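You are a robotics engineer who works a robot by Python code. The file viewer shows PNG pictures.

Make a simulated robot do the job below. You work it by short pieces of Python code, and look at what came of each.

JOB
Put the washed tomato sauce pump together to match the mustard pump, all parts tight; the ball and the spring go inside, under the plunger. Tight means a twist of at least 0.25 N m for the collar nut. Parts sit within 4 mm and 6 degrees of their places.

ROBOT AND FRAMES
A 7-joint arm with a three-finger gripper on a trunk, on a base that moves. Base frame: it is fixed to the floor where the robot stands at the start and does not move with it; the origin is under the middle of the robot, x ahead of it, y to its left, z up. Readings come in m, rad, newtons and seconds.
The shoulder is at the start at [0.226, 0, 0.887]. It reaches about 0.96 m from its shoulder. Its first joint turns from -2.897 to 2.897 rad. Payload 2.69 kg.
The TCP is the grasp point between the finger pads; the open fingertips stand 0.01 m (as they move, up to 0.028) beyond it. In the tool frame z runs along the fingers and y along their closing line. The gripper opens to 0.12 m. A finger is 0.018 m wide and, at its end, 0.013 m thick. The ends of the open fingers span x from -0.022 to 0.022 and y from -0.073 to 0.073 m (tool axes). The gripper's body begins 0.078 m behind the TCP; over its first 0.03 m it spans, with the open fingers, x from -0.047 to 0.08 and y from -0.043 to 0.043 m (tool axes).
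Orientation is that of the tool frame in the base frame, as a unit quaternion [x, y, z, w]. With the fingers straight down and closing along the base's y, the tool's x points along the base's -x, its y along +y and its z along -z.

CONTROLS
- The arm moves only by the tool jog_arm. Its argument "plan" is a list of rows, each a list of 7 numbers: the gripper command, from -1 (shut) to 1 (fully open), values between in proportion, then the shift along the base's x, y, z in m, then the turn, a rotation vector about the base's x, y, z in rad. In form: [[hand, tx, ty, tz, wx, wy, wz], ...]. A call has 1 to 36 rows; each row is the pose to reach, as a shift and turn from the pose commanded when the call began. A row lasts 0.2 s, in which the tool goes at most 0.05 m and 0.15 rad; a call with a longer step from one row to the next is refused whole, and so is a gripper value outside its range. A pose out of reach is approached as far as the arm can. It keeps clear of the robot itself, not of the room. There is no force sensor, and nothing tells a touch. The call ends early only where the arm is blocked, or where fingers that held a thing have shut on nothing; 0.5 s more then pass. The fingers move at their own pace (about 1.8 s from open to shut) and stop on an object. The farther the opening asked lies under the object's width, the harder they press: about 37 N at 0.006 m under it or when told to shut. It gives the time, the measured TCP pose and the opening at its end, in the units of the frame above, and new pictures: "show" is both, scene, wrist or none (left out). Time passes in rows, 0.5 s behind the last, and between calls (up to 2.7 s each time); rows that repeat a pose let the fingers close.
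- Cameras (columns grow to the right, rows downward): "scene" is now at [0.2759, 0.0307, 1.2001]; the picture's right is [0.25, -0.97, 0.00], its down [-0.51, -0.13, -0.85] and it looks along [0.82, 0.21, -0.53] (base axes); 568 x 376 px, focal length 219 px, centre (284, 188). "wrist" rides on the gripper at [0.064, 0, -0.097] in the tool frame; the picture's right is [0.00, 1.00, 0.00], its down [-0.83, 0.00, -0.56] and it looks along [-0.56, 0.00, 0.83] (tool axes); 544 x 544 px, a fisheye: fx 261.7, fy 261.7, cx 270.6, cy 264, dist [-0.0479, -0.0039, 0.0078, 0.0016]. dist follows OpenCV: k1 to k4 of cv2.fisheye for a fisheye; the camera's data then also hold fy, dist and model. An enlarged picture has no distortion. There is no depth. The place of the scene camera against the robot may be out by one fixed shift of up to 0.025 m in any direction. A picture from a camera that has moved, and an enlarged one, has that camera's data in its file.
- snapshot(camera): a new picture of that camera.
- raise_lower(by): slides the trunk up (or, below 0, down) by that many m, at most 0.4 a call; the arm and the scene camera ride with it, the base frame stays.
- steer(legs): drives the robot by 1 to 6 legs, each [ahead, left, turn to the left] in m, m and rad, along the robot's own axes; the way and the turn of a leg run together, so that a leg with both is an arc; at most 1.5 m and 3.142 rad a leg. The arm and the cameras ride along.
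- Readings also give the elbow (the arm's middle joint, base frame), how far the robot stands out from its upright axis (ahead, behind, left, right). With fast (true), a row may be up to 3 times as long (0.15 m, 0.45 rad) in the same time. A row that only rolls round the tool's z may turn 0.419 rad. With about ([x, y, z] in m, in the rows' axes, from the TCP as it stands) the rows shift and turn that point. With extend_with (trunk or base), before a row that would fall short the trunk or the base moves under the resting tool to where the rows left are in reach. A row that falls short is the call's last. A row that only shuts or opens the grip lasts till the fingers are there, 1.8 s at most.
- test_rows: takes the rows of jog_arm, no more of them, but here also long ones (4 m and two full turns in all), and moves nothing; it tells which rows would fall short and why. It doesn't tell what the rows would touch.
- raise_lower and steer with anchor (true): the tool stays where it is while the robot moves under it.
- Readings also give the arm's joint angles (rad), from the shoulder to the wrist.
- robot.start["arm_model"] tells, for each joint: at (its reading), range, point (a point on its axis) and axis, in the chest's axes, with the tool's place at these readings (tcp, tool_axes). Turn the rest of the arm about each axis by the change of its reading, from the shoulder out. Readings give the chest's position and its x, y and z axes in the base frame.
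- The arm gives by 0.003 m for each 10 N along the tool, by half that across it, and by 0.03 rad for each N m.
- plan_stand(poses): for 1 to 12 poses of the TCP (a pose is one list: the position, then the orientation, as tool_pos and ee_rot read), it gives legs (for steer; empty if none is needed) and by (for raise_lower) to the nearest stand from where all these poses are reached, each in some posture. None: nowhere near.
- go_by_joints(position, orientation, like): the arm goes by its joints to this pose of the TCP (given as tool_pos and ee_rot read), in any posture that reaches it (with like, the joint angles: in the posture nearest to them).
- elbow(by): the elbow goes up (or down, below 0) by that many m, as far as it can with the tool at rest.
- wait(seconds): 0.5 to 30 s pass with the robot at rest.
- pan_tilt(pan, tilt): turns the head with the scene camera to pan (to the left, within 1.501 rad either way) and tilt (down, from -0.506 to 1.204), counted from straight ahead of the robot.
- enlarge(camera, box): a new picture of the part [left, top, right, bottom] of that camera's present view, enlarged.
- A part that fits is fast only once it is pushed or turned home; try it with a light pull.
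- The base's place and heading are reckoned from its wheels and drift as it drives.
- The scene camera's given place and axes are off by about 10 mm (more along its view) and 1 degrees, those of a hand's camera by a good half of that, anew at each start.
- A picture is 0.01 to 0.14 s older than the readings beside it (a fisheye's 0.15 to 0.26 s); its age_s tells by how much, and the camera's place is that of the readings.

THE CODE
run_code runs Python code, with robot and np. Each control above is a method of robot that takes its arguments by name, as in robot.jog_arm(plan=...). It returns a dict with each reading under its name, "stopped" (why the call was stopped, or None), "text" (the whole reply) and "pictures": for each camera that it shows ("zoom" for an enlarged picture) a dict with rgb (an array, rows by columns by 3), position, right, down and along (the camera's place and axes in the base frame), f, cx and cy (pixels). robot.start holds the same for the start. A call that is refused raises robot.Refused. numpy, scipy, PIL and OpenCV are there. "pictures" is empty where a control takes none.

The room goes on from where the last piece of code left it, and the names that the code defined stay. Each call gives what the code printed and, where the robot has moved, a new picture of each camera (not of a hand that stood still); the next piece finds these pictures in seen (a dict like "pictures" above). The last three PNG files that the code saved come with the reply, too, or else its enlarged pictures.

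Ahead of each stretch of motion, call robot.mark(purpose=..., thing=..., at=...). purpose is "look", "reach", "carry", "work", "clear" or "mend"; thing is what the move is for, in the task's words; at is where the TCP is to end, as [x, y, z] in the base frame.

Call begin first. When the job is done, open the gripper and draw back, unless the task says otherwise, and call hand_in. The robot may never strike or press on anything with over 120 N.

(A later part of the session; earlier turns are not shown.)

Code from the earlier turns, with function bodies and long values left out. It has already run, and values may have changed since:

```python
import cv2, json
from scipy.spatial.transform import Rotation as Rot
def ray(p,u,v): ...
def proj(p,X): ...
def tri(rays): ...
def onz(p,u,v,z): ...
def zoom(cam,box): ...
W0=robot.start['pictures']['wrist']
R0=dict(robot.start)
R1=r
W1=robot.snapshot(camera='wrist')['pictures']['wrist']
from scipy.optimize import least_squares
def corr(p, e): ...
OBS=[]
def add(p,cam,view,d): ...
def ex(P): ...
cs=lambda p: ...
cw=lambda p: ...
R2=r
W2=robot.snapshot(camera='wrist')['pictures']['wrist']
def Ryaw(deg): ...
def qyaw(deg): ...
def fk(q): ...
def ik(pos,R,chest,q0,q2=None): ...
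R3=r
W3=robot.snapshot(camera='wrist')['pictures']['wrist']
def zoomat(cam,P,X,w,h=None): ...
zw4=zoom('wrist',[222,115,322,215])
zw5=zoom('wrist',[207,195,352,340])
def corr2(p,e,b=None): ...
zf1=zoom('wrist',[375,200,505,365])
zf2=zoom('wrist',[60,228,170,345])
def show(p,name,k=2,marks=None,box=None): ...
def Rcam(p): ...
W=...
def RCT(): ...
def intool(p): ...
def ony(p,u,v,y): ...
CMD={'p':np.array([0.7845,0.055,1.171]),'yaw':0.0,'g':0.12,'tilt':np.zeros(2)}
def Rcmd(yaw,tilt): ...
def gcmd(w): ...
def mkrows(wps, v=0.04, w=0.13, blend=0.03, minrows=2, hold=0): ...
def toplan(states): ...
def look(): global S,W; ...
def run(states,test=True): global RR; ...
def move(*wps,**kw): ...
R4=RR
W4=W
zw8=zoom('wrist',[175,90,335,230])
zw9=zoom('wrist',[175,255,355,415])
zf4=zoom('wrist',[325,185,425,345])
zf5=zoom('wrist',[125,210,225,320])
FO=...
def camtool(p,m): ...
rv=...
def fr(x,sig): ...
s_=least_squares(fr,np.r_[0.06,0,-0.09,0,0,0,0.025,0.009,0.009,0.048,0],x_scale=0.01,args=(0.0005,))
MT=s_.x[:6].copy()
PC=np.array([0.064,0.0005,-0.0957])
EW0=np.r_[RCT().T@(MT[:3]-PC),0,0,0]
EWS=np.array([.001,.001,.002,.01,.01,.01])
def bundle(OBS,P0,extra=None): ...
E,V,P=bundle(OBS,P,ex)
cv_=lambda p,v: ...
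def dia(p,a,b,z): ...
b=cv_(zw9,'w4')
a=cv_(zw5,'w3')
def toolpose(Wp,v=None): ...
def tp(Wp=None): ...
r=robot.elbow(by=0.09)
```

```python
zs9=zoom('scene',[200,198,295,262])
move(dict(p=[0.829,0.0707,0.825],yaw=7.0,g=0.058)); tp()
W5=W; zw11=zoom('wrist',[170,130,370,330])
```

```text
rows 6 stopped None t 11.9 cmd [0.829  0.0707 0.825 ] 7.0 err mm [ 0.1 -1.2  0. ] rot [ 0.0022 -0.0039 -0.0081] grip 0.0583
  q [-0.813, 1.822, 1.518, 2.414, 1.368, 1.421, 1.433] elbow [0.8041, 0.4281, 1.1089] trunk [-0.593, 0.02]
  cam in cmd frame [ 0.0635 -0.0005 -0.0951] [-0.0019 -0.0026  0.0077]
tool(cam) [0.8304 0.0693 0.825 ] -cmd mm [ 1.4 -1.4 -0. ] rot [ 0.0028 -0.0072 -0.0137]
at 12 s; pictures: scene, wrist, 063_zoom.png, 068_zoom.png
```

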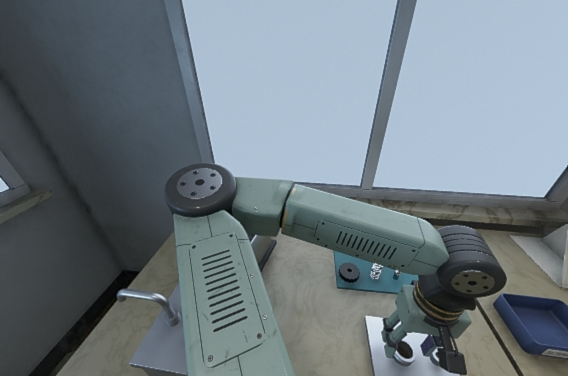

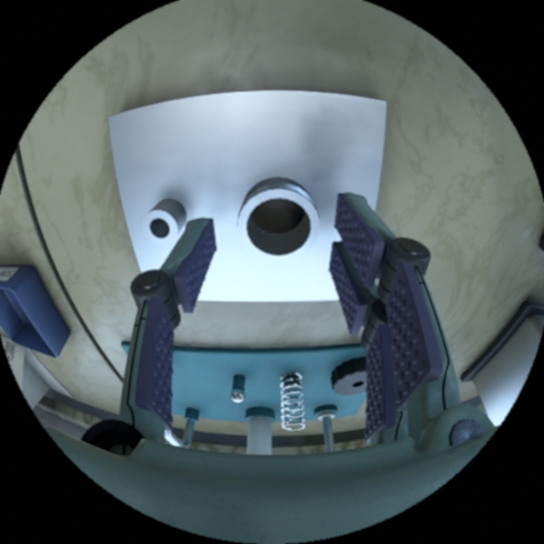

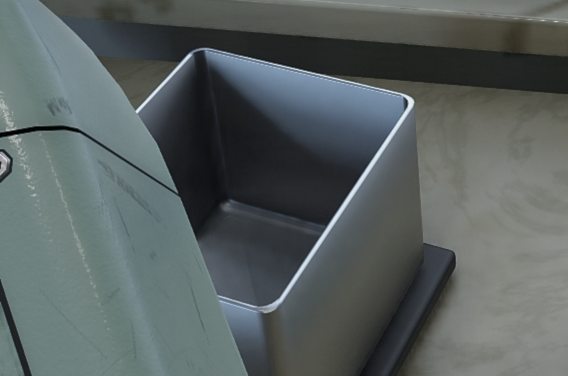

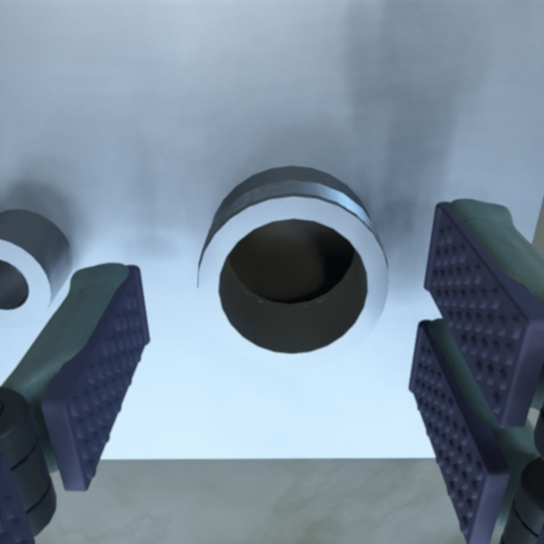

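```python
from scipy.ndimage import map_coordinates, gaussian_filter1d, gaussian_filter
PIXOFF=0.0
def circ(c,r,n=120,a0=0,a1=360,ax=None):
    a=np.radians(np.linspace(a0,a1,n,endpoint=False)); e1=np.array([1.,0,0]); e2=np.array([0,1.,0])
    if ax is not None:
        ax=np.array(ax)/np.linalg.norm(ax); e1=e1-ax*(e1@ax); e1/=np.linalg.norm(e1); e2=np.cross(ax,e1)*np.sign(ax[2])
    return np.array(c)+r*(np.outer(np.cos(a),e1)+np.outer(np.sin(a),e2))
def edges(p,c,r,w=0.003,sign=0,a0=0,a1=360,n=90,thr=1.5):
    g=gaussian_filter(p['rgb'].astype(float),(0.8,0.8,0)); out=[]
    for d in circ([0,0,0],1,n,a0,a1):
        u0=proj(p,np.array(c)+d*(r-w)); u1=proj(p,np.array(c)+d*(r+w)); L=np.linalg.norm(u1-u0); m=max(8,int(L*4))
        U=u0+np.outer(np.linspace(0,1,m),u1-u0)
        if U.min()<1 or U[:,0].max()>g.shape[1]-2 or U[:,1].max()>g.shape[0]-2: continue
        v=np.stack([map_coordinates(g[...,k],[U[:,1]-0.5,U[:,0]-0.5],order=1) for k in range(3)],1)
        dv=gaussian_filter1d(v,3,axis=0,order=1)*4
        sc=np.linalg.norm(dv,axis=1)/1.7 if sign==0 else sign*dv.mean(1)
        i=int(np.argmax(sc))
        if sc[i]>thr and 0<i<m-1: out.append(U[i])
    return np.array(out)
def fitc(p,c,r,w=0.003,sign=0,fix='z',a0=0,a1=360,it=3,thr=1.5,pr=True):
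    c=np.array(c,float)
    for k in range(it):
        U=edges(p,c,r,w*[1,0.6,0.35,0.35][k],sign,a0,a1,thr=thr); RS=[ray(p,*u) for u in U]; o=RS[0][0]; D=np.array([a[1] for a in RS])
        def f(x):
            z=c[2] if 'z' in fix else x[2]; rr=r if 'r' in fix else x[3]
            X=o+D*((z-o[2])/D[:,2])[:,None]; return (np.hypot(X[:,0]-x[0],X[:,1]-x[1])-rr)*1000
        s=least_squares(f,np.r_[c,r],loss='cauchy',f_scale=0.15,x_scale=0.001)
        c=np.array([s.x[0],s.x[1],c[2] if 'z' in fix else s.x[2]]); r=r if 'r' in fix else s.x[3]
    if pr: print('circle',c,'dia %.2f'%(2000*r),'n',len(U),'mad %.3f'%np.median(np.abs(s.fun)))
    return c,r,U
a=cw(zw11)
c,r,U=fitc(a,P['boss'],0.016,0.004,1)
c4,r4,U4=fitc(cv_(zw8,'w4'),P['boss'],0.016,0.002,1); fitc(cv_(zw4,'w3'),P['boss'],0.016,0.002,1)
c,r,U=fitc(a,c,r4,0.002,1,fix='r')
pt,Rt=tp(); print(Rt.T@(c-pt))
show(zw11,'a.png',2,[(proj(a,circ(c,r)),'red'),(proj(a,circ(c,0.021)),'yellow')])
print([onz(cs(zs9),*u,0.886) for u in [(270,315),(418,97),(196,46)]])
```

```text
circle [0.8304 0.0717 0.7922] dia 32.94 n 90 mad 0.034
circle [0.8291 0.0711 0.7922] dia 32.04 n 90 mad 0.043
circle [0.8291 0.0711 0.7922] dia 32.08 n 90 mad 0.049
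circle [0.8288 0.0714 0.7954] dia 32.04 n 90 mad 0.030
tool(cam) [0.8304 0.0693 0.825 ] -cmd mm [ 1.4 -1.4 -0. ] rot [ 0.0028 -0.0072 -0.0137]
[0.0015 0.0022 0.0296]
[array([0.9069, 0.4364, 0.886 ]), array([1.0565, 0.4209, 0.886 ]), array([1.0686, 0.5502, 0.886 ])]
at 12 s; pictures: a.png
```

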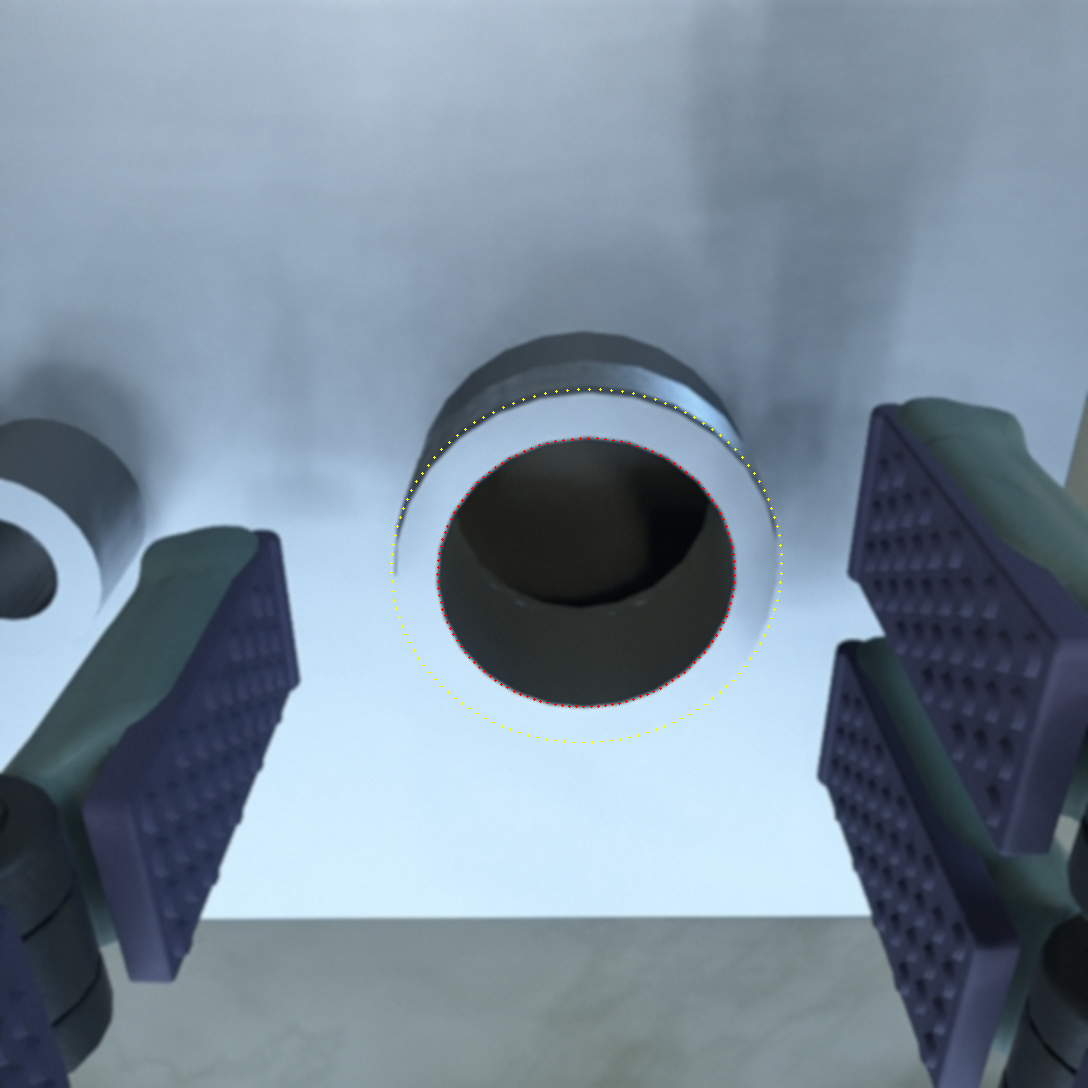

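```python
z5a=zoom('wrist',[80,85,200,255]); z5b=zoom('wrist',[330,60,430,160]); z5c=zoom('wrist',[195,335,375,455])
robot.mark(purpose='reach',thing='pump lid',at=[0.8274,0.0725,0.8045])
st=mkrows([dict(d=[-0.0016,0.0018,-0.0205])]); cl=st[-1].copy(); cl[6]=0.0
run(np.vstack([st,cl,cl])); tp()
W6=W; zw12=zoom('wrist',[170,150,370,350])
show(z5a,'a.png',1);show(z5b,'b.png',1);show(z5c,'c.png',1)
```

```text
rows 4 stopped None t 13.8 cmd [0.8274 0.0725 0.8045] 7.0 err mm [ 0.  -0.5 -0.3] rot [ 0.      0.     -0.0021] grip 0.0397
  q [-0.812, 1.801, 1.576, 2.428, 1.421, 1.395, 1.415] elbow [0.8024, 0.4263, 1.098] trunk [-0.593, 0.02]
  cam in cmd frame [ 0.0652 -0.0006 -0.0951] [-0.0004  0.0027 -0.0021]
tool(cam) [0.8266 0.0713 0.8042] -cmd mm [-0.8 -1.2 -0.3] rot [ 0.0007 -0.0021 -0.0039]
at 14 s; pictures: scene, wrist, a.png, b.png, c.png
```

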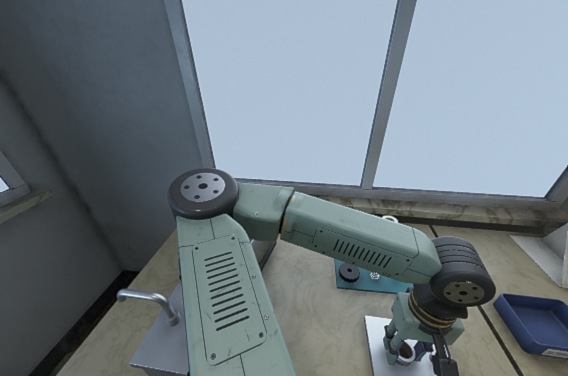

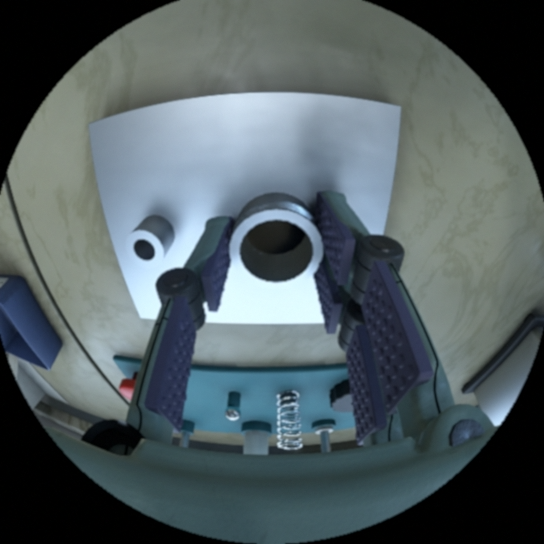

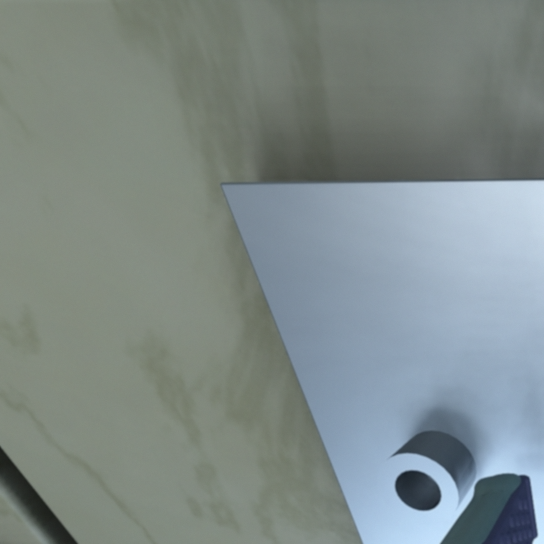

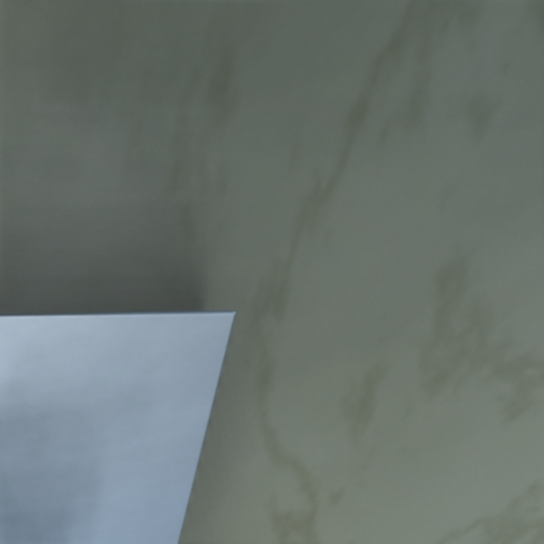

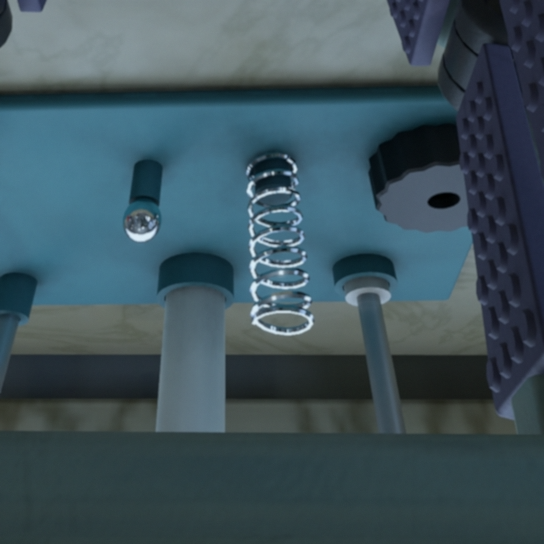

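```python
add(z5a,'w','w5',{'lFR':(221.5,183.5),'sboss':(418,490)}); add(z5b,'w','w5',{'lFL':(235.5,312)}); add(z5c,'w','w5',{'ball':(141.5,223),'nut':(444,200.5),'mBL':(449,299)})
add(zw11,'w','w5',{'boss':proj(cw(zw11),c)})
fitc(camtool(zw12,MT),[0,0,0.009],0.016,0.004,1,fix='r')
robot.mark(purpose='carry',thing='pump lid',at=[0.968,0.495,0.923])
move(dict(d=[0.003,0.005,0.05],yaw=10),dict(p=[0.86,0.16,0.95],yaw=45),dict(p=[0.92,0.31,0.975],yaw=84.7)); tp()
W7=W;S7=S
zw13=zoom('wrist',[170,150,370,350]); fitc(camtool(zw13,MT),[0,0,0.009],0.016,0.004,1,fix='r');
```

```text
circle [-0.0009  0.0008  0.0097] dia 32.00 n 90 mad 0.033
rows 13 stopped None t 17.4 cmd [0.92  0.31  0.975] 84.7 err mm [0.7 0.3 0.9] rot [-0.0013  0.0015 -0.0009] grip 0.0397
  q [-1.381, 1.918, 1.243, 2.012, 1.112, 1.7, 0.941] elbow [0.634, 0.5217, 1.153] trunk [-0.593, 0.02]
  cam in cmd frame [ 0.0642 -0.0001 -0.0974] [-0.0033  0.003  -0.0045]
tool(cam) [0.9203 0.31   0.9769] -cmd mm [ 0.3 -0.   1.9] rot [ 0.0021  0.0032 -0.0015]
circle [-0.0006  0.0008  0.0092] dia 32.00 n 79 mad 0.048
at 17 s; pictures: scene, wrist, 083_zoom.png
```

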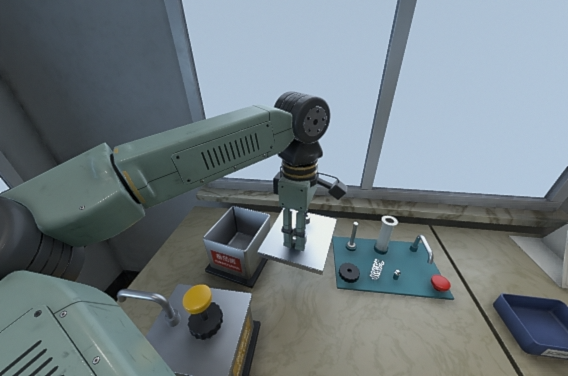

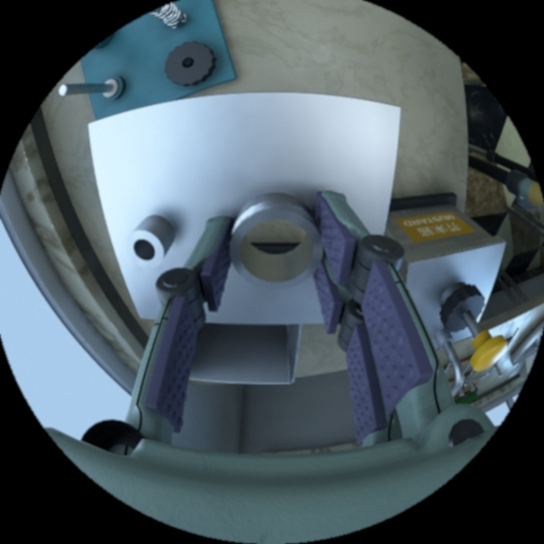

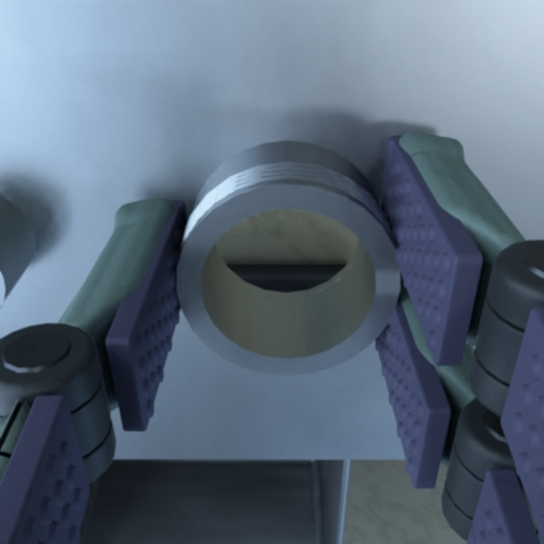

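```python
zs10=zoom('scene',[188,200,288,266]); zs11=zoom('scene',[248,204,354,275]); zs12=zoom('scene',[110,275,262,376])
show(zs10,'a.png');show(zs11,'b.png');show(zs12,'c.png')
```

```text
at 17 s; pictures: a.png, b.png, c.png
```

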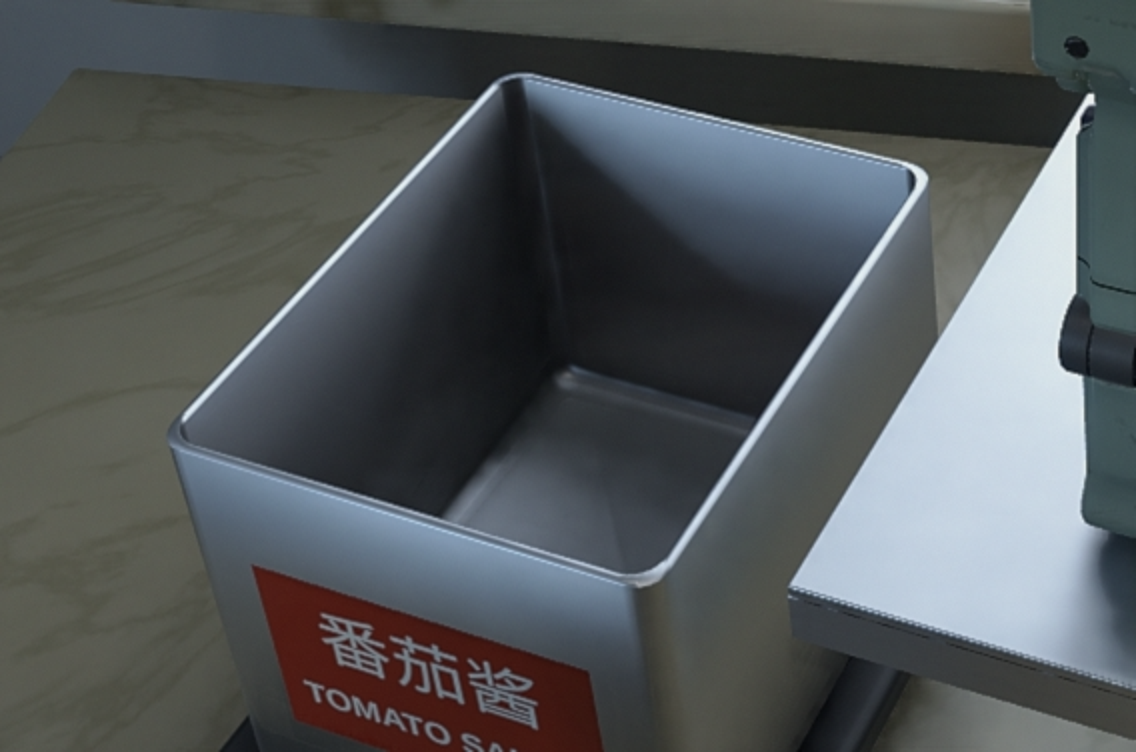

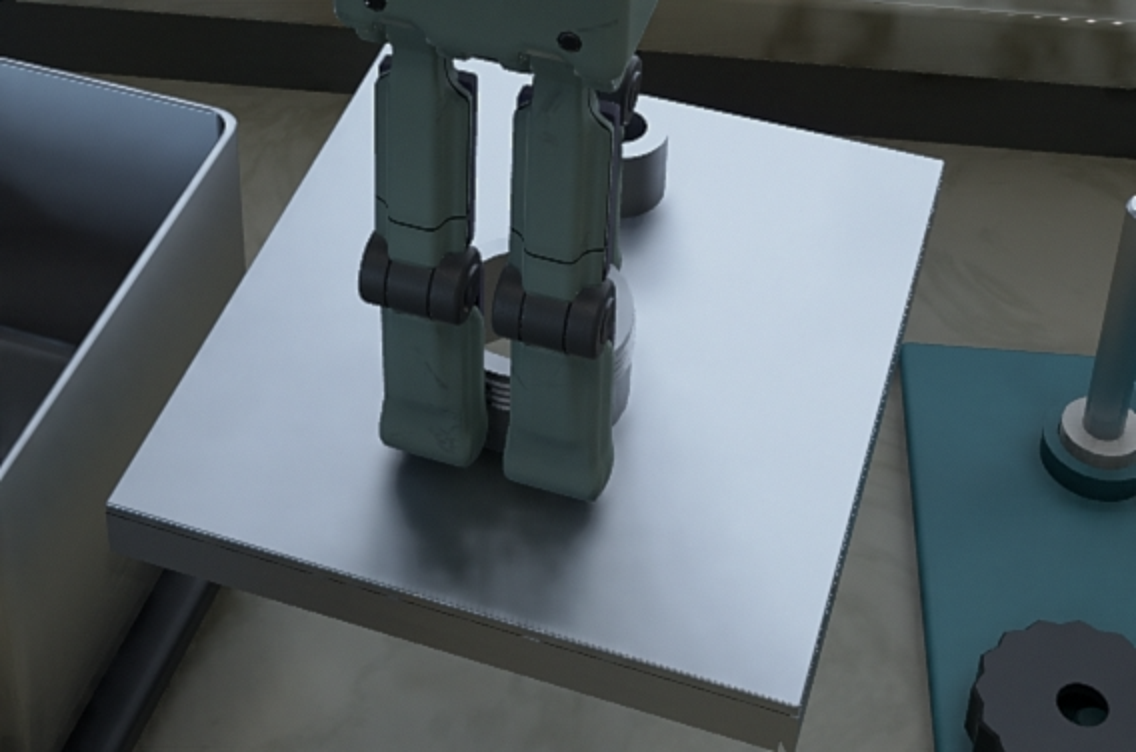

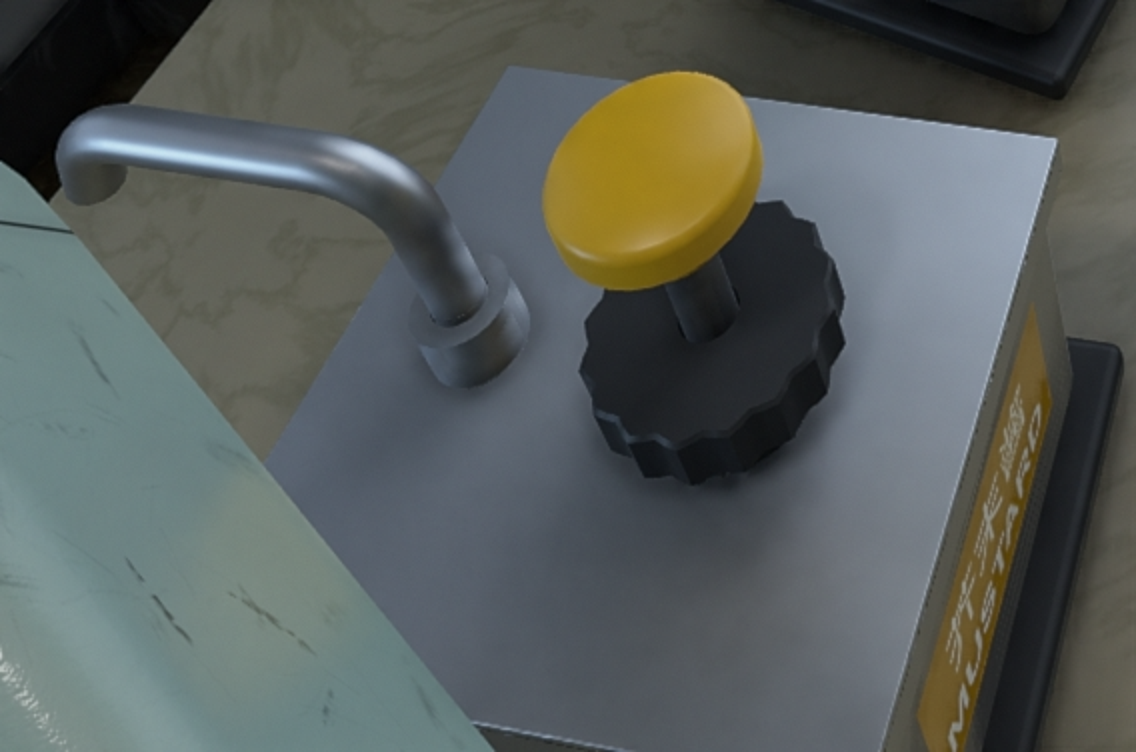

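```python
zw14=zoom('wrist',[150,30,250,100]); zw15=zoom('wrist',[185,300,315,400]); zw16=zoom('wrist',[420,225,520,380])
show(zw14,'a.png',1);show(zw15,'b.png',1);show(zw16,'c.png',2)
```

```text
at 17 s; pictures: a.png, b.png, c.png
```

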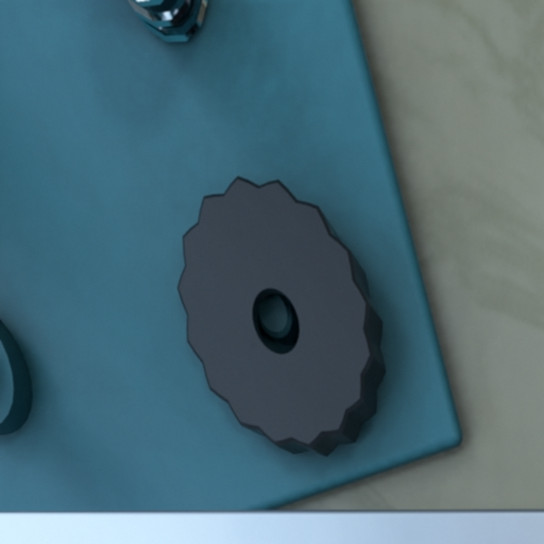

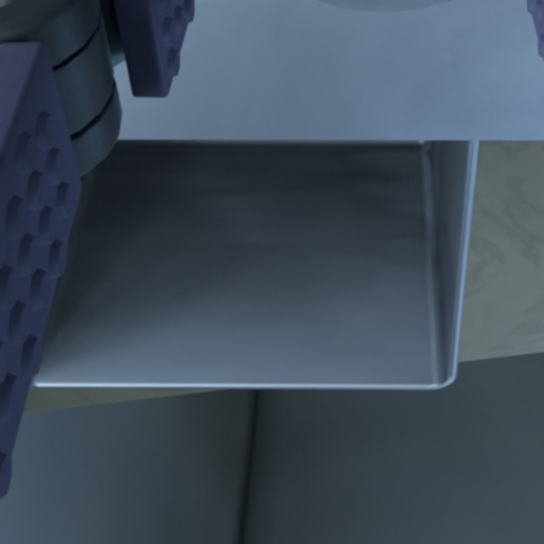

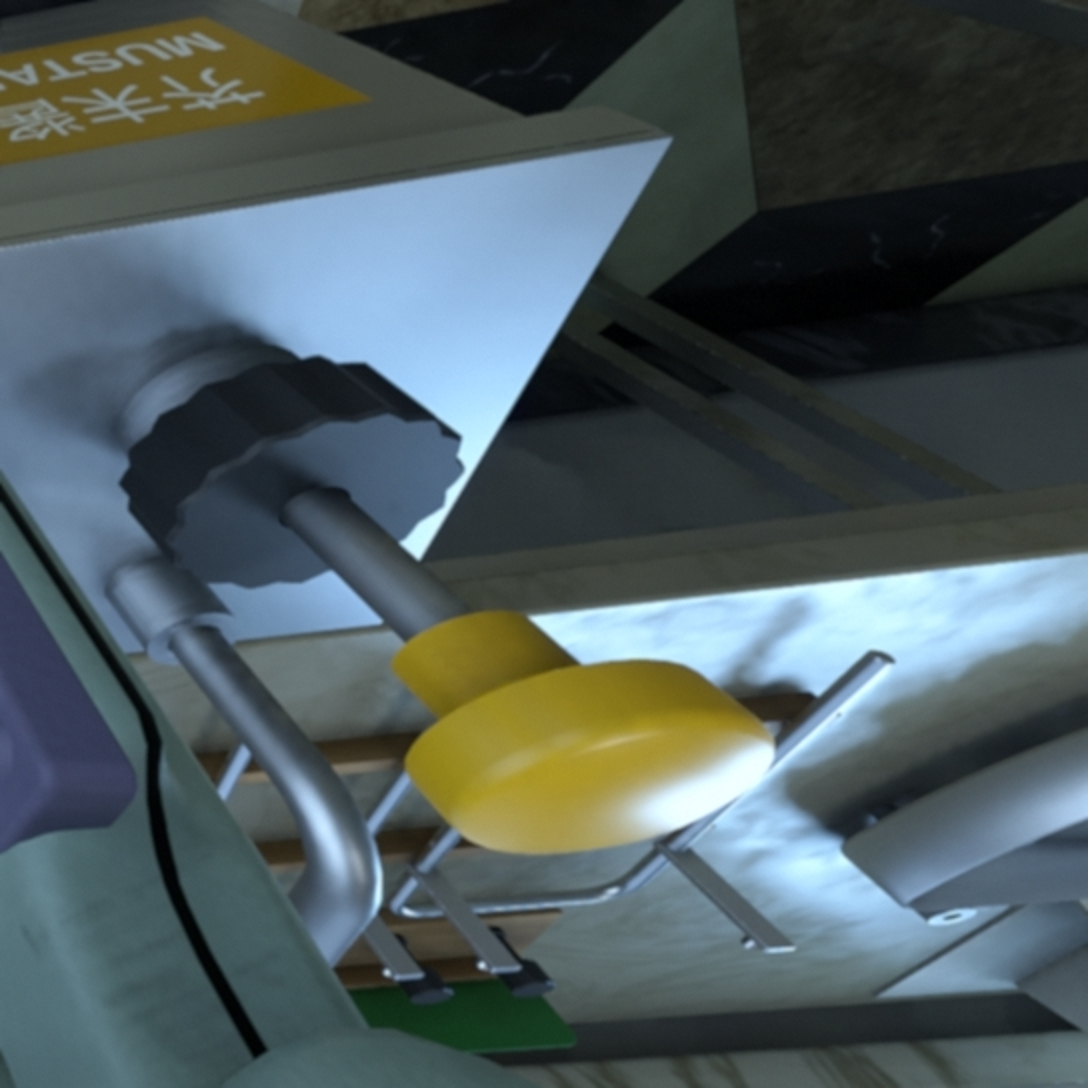

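```python
zw17=zoom('wrist',[50,70,140,150]); zw18=zoom('wrist',[360,70,440,150]); zw19=zoom('wrist',[100,215,210,335])
```

```text
at 17 s; pictures: 091_zoom.png, 092_zoom.png, 093_zoom.png
```

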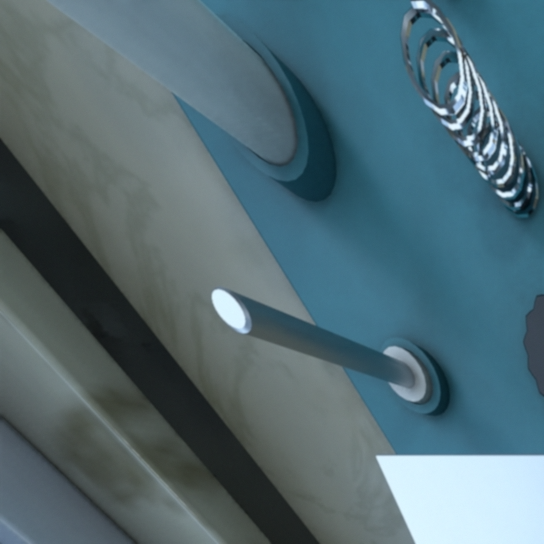

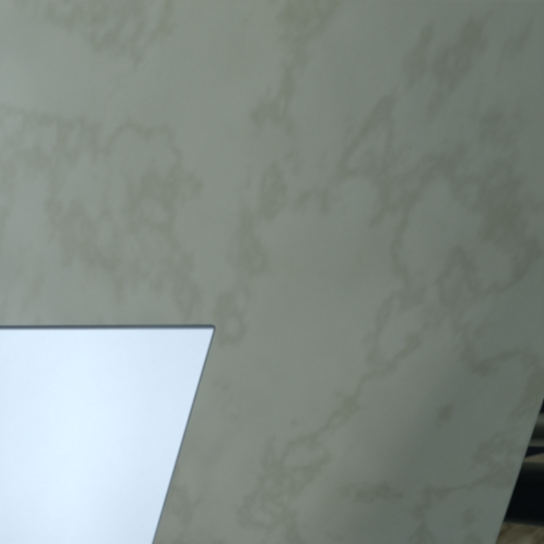

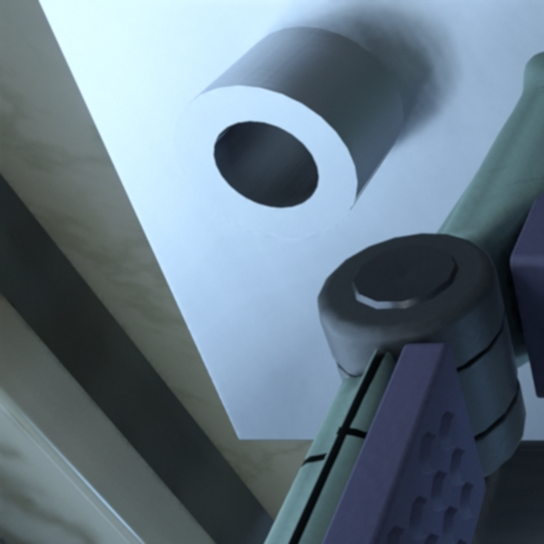

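```python
def isect(a,b,c,d):
    h=lambda p:np.r_[p,1.]; x=np.cross(np.cross(h(a),h(b)),np.cross(h(c),h(d))); return x[:2]/x[2]
Lf=((182,416),(498,80)); Bk=((530,73),(910,162)); Rt_=((927,188),(669,568)); Fr=((178,447),(630,586))
OBS=[o for o in OBS if o[3] not in('J1','J2','J3','J4')]
add(zs10,'s','s7',{'J1':isect(*Lf,*Fr)/2})
add(zw15,'w','w7',{'J1':isect((479,141),(457,375),(35,387),(435,389))})
add(zs11,'s','s7',{'hFR':(471.5,80),'hFL':(400,353),'hBL':(53,251.5),'nut':(541.5,352.5),'mBL':(451,172)})
add(zw17,'w','w7',{'hFR':(375,455),'plg':(228.5,310.5)}); add(zw18,'w','w7',{'hFL':(214.5,326.5)})
add(zw14,'w','w7',{'nut':(276,321),'mFL':(461,441)})
add(zw16,'w','w7',{'M2':(336,69),'Mnut':(158,254.5)})
add(zs12,'s','s7',{'M3':(528.5,69.5)})
def ex(P):
    r=[]
    for g in (['mFL','mFR','mBR','mBL'],['lFL','lFR','lBR','lBL'],['M1','M2','M3']):
        z=np.mean([P[n][2] for n in g]); r+=[(P[n][2]-z)/0.0002 for n in g]
    r+=[(np.linalg.norm(P['hFR']-P['hFL'])-np.linalg.norm(P['lFR']-P['lFL']))/0.0002]
    return r
E,V,P=bundle(OBS,P,ex); print(E)
for n in P: print(n,P[n])
for v in V: print(v,V[v])
zj=P['J1'][2]
J=np.array([onz(cv_(zs10,'s7'),*(isect(*a,*b)/2),zj) for a,b in [(Lf,Fr),(Rt_,Fr),(Rt_,Bk),(Lf,Bk)]]); print(J,J.mean(0),np.linalg.norm(J-np.roll(J,1,0),axis=1),[np.degrees(np.arctan2(d[1],d[0])) for d in J-np.roll(J,1,0)])
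zh=(P['hFR'][2]+P['hFL'][2])/2
H=np.array([onz(cv_(zs11,'s7'),53,251.5,zh),P['hFL'],P['hFR'],onz(cv_(zw19,'w7'),239,439,zh)]); print(H,H.mean(0),np.linalg.norm(H-np.roll(H,1,0),axis=1),[np.degrees(np.arctan2(d[1],d[0])) for d in H-np.roll(H,1,0)])
print(toolpose(W7,'w7')[0])
```

```text
cost 43.20812752951769 144 []
{'s': array([-0.0142,  0.0274,  0.0111, -0.011 , -0.0249,  0.0025]), 'w': array([-0.0013, -0.0009,  0.0085, -0.0076, -0.0104,  0.0012]), 'b0': array([ 0.002 , -0.0014, -0.0059]), 'b1': array([ 0.002 ,  0.0015, -0.0045])}
cyl [1.1142 0.0842 0.8877]
plg [1.1015 0.1734 0.8678]
nut [0.9968 0.1777 0.7866]
ball [1.0174 0.0546 0.7925]
knob [ 1.0133 -0.0469  0.7949]
mFL [0.9502 0.2056 0.7667]
mFR [ 0.9928 -0.0796  0.7667]
mBR [ 1.18   -0.0517  0.7667]
mBL [1.1371 0.2339 0.7667]
boss [0.8274 0.0714 0.7965]
sboss [0.8354 0.0069 0.7923]
lFL [0.7524 0.1216 0.7739]
lFR [ 0.7711 -0.0349  0.7738]
lBR [ 0.9081 -0.0185  0.774 ]
lBL [0.8893 0.1382 0.7739]
M1 [0.6502 0.5168 0.8931]
M2 [0.6687 0.3601 0.8931]
M3 [0.8059 0.3766 0.8931]
JT1 [0.8203 0.0374 0.9468]
JT2 [0.8387 0.0392 0.946 ]
JT3 [0.8237 0.0343 0.9888]
JT4 [0.8375 0.0381 0.9929]
J1 [0.9146 0.56   0.8912]
hFR [1.0114 0.232  0.9461]
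hFL [0.8545 0.2465 0.9456]
s0 [-0.0001 -0.      0.0001 -0.0007 -0.0007 -0.0004]
s1 [-0.0001  0.0001 -0.     -0.0004 -0.0005  0.0004]
s2 [-0.0001  0.     -0.0001 -0.0002  0.0003  0.0006]
s3 [ 0.0001 -0.0001  0.0001  0.0006  0.0003  0.    ]
s4 [ 0.0001 -0.     -0.0001  0.0002  0.0005 -0.0003]
s7 [-0.0001  0.      0.0001  0.0004 -0.0001 -0.0004]
w0 [-0.      0.0003  0.0001  0.     -0.0008  0.0001]
w1 [-0.0001 -0.0002 -0.0002  0.0006 -0.0001  0.0007]
w2 [ 0.      0.      0.0003 -0.0003 -0.0004 -0.0003]
w3 [-0.0001  0.0002  0.0003  0.0003 -0.0001 -0.0001]
w4 [ 0.0004  0.0001 -0.0014 -0.0002  0.0004  0.0012]
w5 [-0.0001 -0.0002  0.0005 -0.0001  0.0007 -0.0011]
w7 [-0.0001 -0.0003  0.0003 -0.0004  0.0001 -0.0004]
[[0.9145 0.56   0.8912]
 [0.9019 0.4329 0.8912]
 [1.0507 0.4179 0.8912]
 [1.0628 0.5464 0.8912]] [0.9825 0.4893 0.8912] [0.1489 0.1277 0.1495 0.129 ] [np.float64(174.77122558038775), np.float64(-95.64391670413222), np.float64(-5.7382704819257695), np.float64(84.61687358734004)]
[[0.8667 0.3838 0.9458]
 [0.8545 0.2465 0.9456]
 [1.0114 0.232  0.9461]
 [1.0242 0.3693 0.9458]] [0.9392 0.3079 0.9458] [0.1582 0.1378 0.1576 0.1378] [np.float64(174.73004770904032), np.float64(-95.09440875980566), np.float64(-5.263716083706653), np.float64(84.67557714243094)]
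[0.9202 0.309  0.9774]
at 17 s; pictures: none, as the robot has not moved
```

```python
move(dict(d=[0.0433,0.1814,-0.015],yaw=84.5),dict(d=[0,0,-0.022],v=0.02)); tp()
W8=W;S8=S
zs13=zoomat('scene',cs(S),[0.975,0.489,0.89],112)
show(zs13,'a.png',2,[(proj(cs(zs13),np.vstack([np.linspace(J[i],J[i-1],30) for i in range(4)])),'red')])
```

```text
rows 8 stopped None t 19.4 cmd [0.9633 0.4914 0.938 ] 84.5 err mm [ 2.1 -1.1  0.3] rot [ 0.0056 -0.0003 -0.0072] grip 0.0397
  q [-1.456, 1.808, 1.384, 1.648, 1.319, 1.733, 1.435] elbow [0.6133, 0.5406, 1.1066] trunk [-0.593, 0.02]
  cam in cmd frame [ 0.0651 -0.0015 -0.0964] [-0.0002 -0.0016  0.0028]
tool(cam) [0.9654 0.4898 0.9401] -cmd mm [ 2.1 -1.6  2.1] rot [ 0.008  -0.0003 -0.0041]
at 19 s; pictures: scene, wrist, a.png
```

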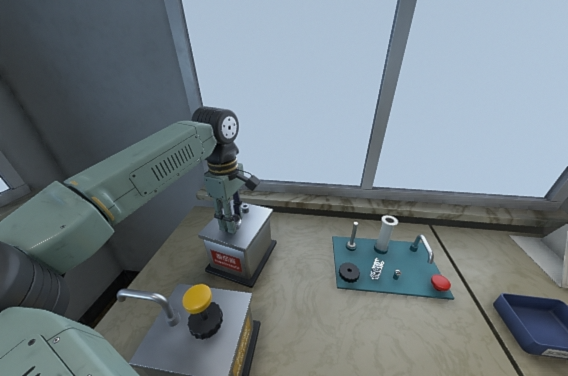

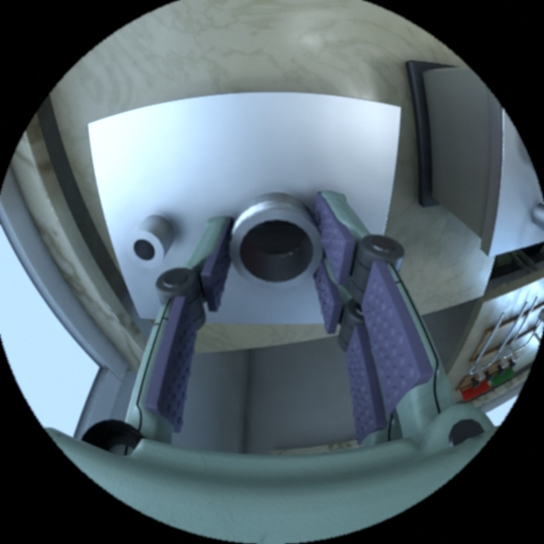

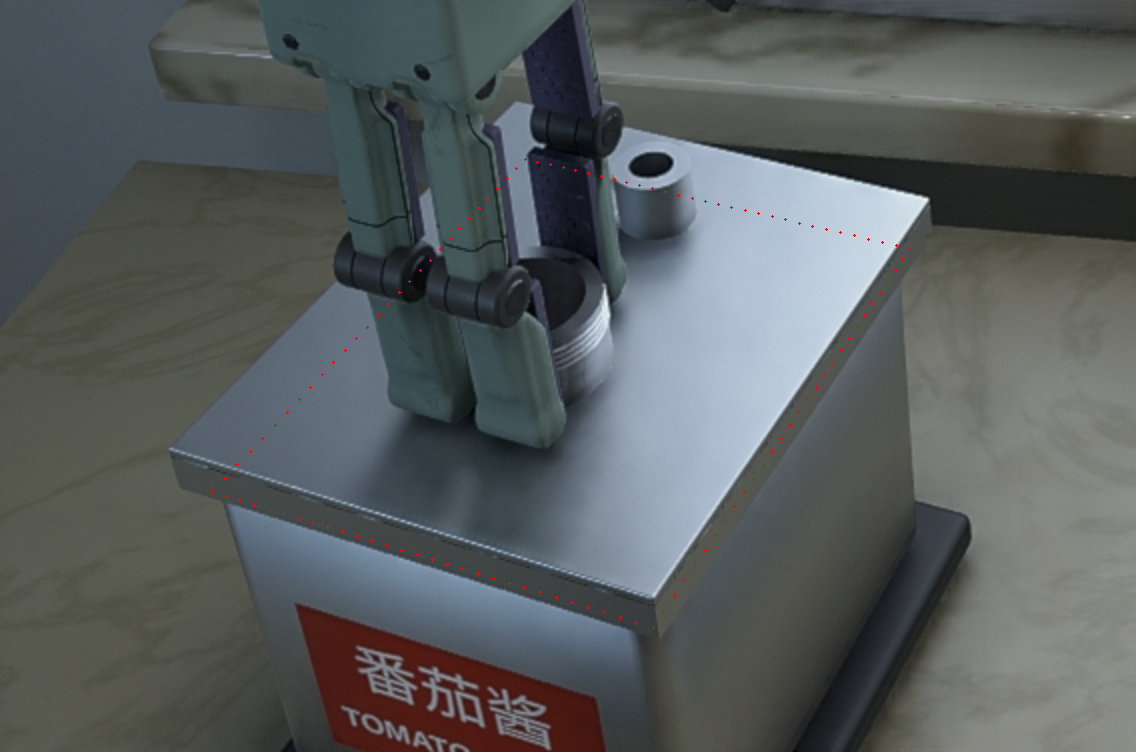

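```python
def rectfit(p,us,L,Wd,x0):
    def f(x):
        R=Rot.from_euler('z',x[3]).as_matrix(); C=np.array([[-L/2,Wd/2,0],[-L/2,-Wd/2,0],[L/2,-Wd/2,0],[L/2,Wd/2,0]])@R.T+x[:3]
        return (proj(p,C)-np.array(us)).ravel()
    s=least_squares(f,x0,x_scale=0.01); print(s.x[:3],np.degrees(s.x[3]),s.fun.round(1)); return s.x
us=np.array([(169,449),(655,600),(931,198),(515,101)])/2
H2=np.array([onz(cs(zs13),*u,0.9088) for u in us]); print(H2.mean(0),np.linalg.norm(H2-np.roll(H2,1,0),axis=1))
rectfit(cs(zs13),us,0.1579,0.1378,[0.98,0.49,0.91,-0.1])
print(np.array([onz(cs(zs10),*(isect(*a,*b)/2),zj) for a,b in [(Lf,Fr),(Rt_,Fr),(Rt_,Bk),(Lf,Bk)]]).mean(0))
print(onz(cs(zs10),126,283,0.85),onz(cs(zs13),148.5,302,0.85),zs10['position'],zs13['position'])
```

```text
[0.9819 0.4886 0.9088] [0.1586 0.1385 0.1588 0.1389]
[0.9804 0.4875 0.9103] -5.8196062365017 [-0.6  0.4  0.  -0.8  0.2 -0.   0.5  0.6]
[0.9823 0.4891 0.8912]
[0.918  0.5471 0.85  ] [0.9181 0.5468 0.85  ] [0.5874 0.2292 1.33  ] [0.5874 0.2293 1.3291]
at 19 s; pictures: none, as the robot has not moved
```

```python
move(dict(d=[0.0008,0.0008,-0.004],yaw=84.7,v=0.006),dict(d=[0,0,-0.0145],v=0.006)); tp()
zs14=zoomat('scene',cs(S),[0.975,0.489,0.885],112)
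show(zs14,'a.png',2)
zw13=zoom('wrist',[170,150,370,350]); fitc(camtool(zw13,MT),[0,0,0.009],0.016,0.004,1,fix='r');
```

```text
rows 5 stopped None t 20.6 cmd [0.9641 0.4922 0.9195] 84.7 err mm [ 0.6 -1.   4.5] rot [ 0.0043  0.0012 -0.0023] grip 0.0397
  q [-1.459, 1.789, 1.405, 1.665, 1.339, 1.714, 1.422] elbow [0.6134, 0.5418, 1.1017] trunk [-0.593, 0.02]
  cam in cmd frame [ 0.0651 -0.0011 -0.0994] [-0.0005 -0.0036 -0.0032]
tool(cam) [0.9654 0.4909 0.9247] -cmd mm [ 1.3 -1.3  5.2] rot [ 0.0099 -0.0002  0.0019]
circle [-0.0008  0.0008  0.0096] dia 32.00 n 90 mad 0.036
at 21 s; pictures: scene, wrist, a.png
```

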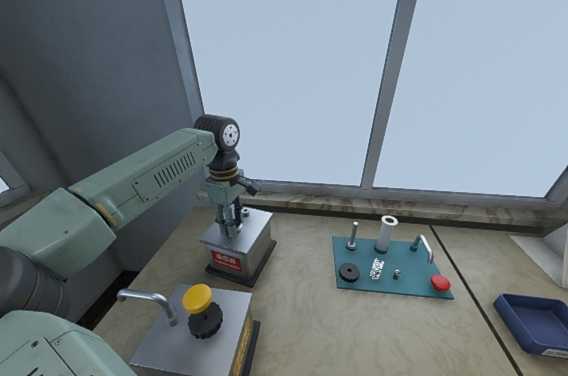

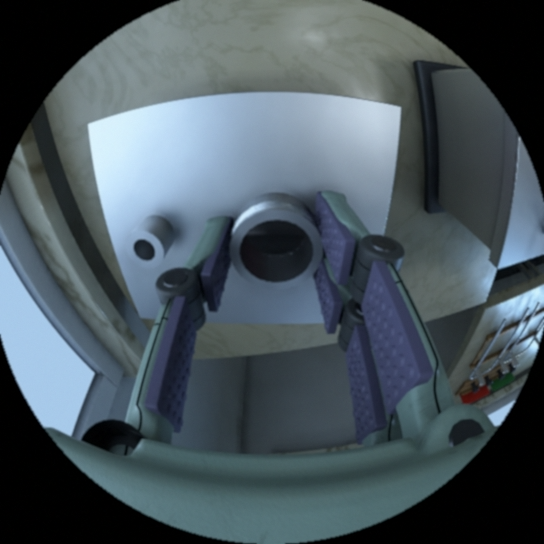

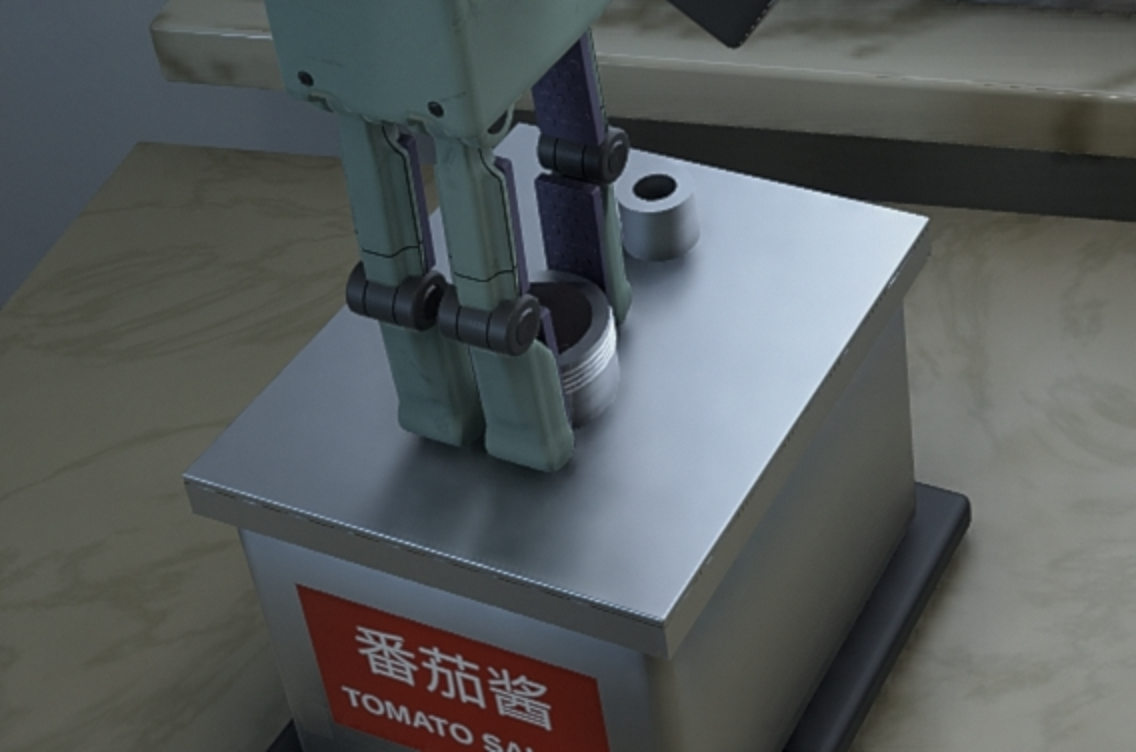

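```python
rectfit(cs(zs14),np.array([(183,475),(664,623),(931,217),(521,123)])/2,0.1579,0.1378,[0.98,0.49,0.91,-0.1])
robot.mark(purpose='work',thing='pump lid',at=[0.964,0.492,0.923])
move(dict(d=[0,0,-0.004],v=0.004)); tp()
zs15=zoomat('scene',cs(S),[0.975,0.489,0.885],112)
move(dict(d=[0,0,0.010],v=0.006)); tp()
zs16=zoomat('scene',cs(S),[0.975,0.489,0.885],112)
def shift(a,b,box):
    A=a['rgb'].astype(np.float32).mean(2); B=b['rgb'].astype(np.float32).mean(2); l,t,r_,bt=box
    m=cv2.matchTemplate(B,A[t:bt,l:r_],cv2.TM_CCOEFF_NORMED); _,sc,_,(x,y)=cv2.minMaxLoc(m)
    def sub(v): return 0.5*(v[0]-v[2])/(v[0]-2*v[1]+v[2]) if len(v)==3 else 0
    return np.array([x+sub(m[y,max(x-1,0):x+2])-l-(b['cx']-a['cx']),y+sub(m[max(y-1,0):y+2,x])-t-(b['cy']-a['cy']),sc])
for z_ in (zs15,zs16): print('label',shift(zs14,z_,(160,310,280,370)),'lid',shift(zs14,z_,(315,75,360,135)))
show(zs16,'a.png',2)
```

```text
[0.9808 0.488  0.895 ] -5.446864696646468 [-0.3 -0.   0.2 -0.6  0.3  0.7 -0.2  0. ]
rows 3 stopped None t 21.4 cmd [0.9641 0.4922 0.9155] 84.7 err mm [ 0.6 -1.1  8.4] rot [ 0.0056 -0.0003 -0.0023] grip 0.0397
  q [-1.457, 1.789, 1.405, 1.665, 1.34, 1.712, 1.422] elbow [0.6134, 0.5418, 1.1017] trunk [-0.593, 0.02]
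  cam in cmd frame [ 0.0652 -0.0009 -0.1033] [ 0.0005 -0.0049 -0.0027]
tool(cam) [0.9654 0.4909 0.9247] -cmd mm [ 1.3 -1.3  9.2] rot [ 0.0112 -0.0013  0.0014]
rows 4 stopped None t 22.5 cmd [0.9641 0.4922 0.9255] 84.7 err mm [ 0.2 -0.9  0.5] rot [ 0.0015  0.0013 -0.0023] grip 0.0397
  q [-1.459, 1.792, 1.401, 1.66, 1.335, 1.717, 1.424] elbow [0.6137, 0.5439, 1.1021] trunk [-0.593, 0.02]
  cam in cmd frame [ 0.0636 -0.0001 -0.0965] [-0.0014 -0.0008 -0.0037]
tool(cam) [0.9644 0.4922 0.9276] -cmd mm [0.3 0.  2.1] rot [0.0073 0.001  0.0024]
label [ 0.2045 -0.0999  0.9902] lid [0.0685 0.1588 0.9959]
label [ 0.1132 -0.4227  0.9443] lid [-2.164  -3.3261  0.9861]
at 23 s; pictures: scene, wrist, a.png
```

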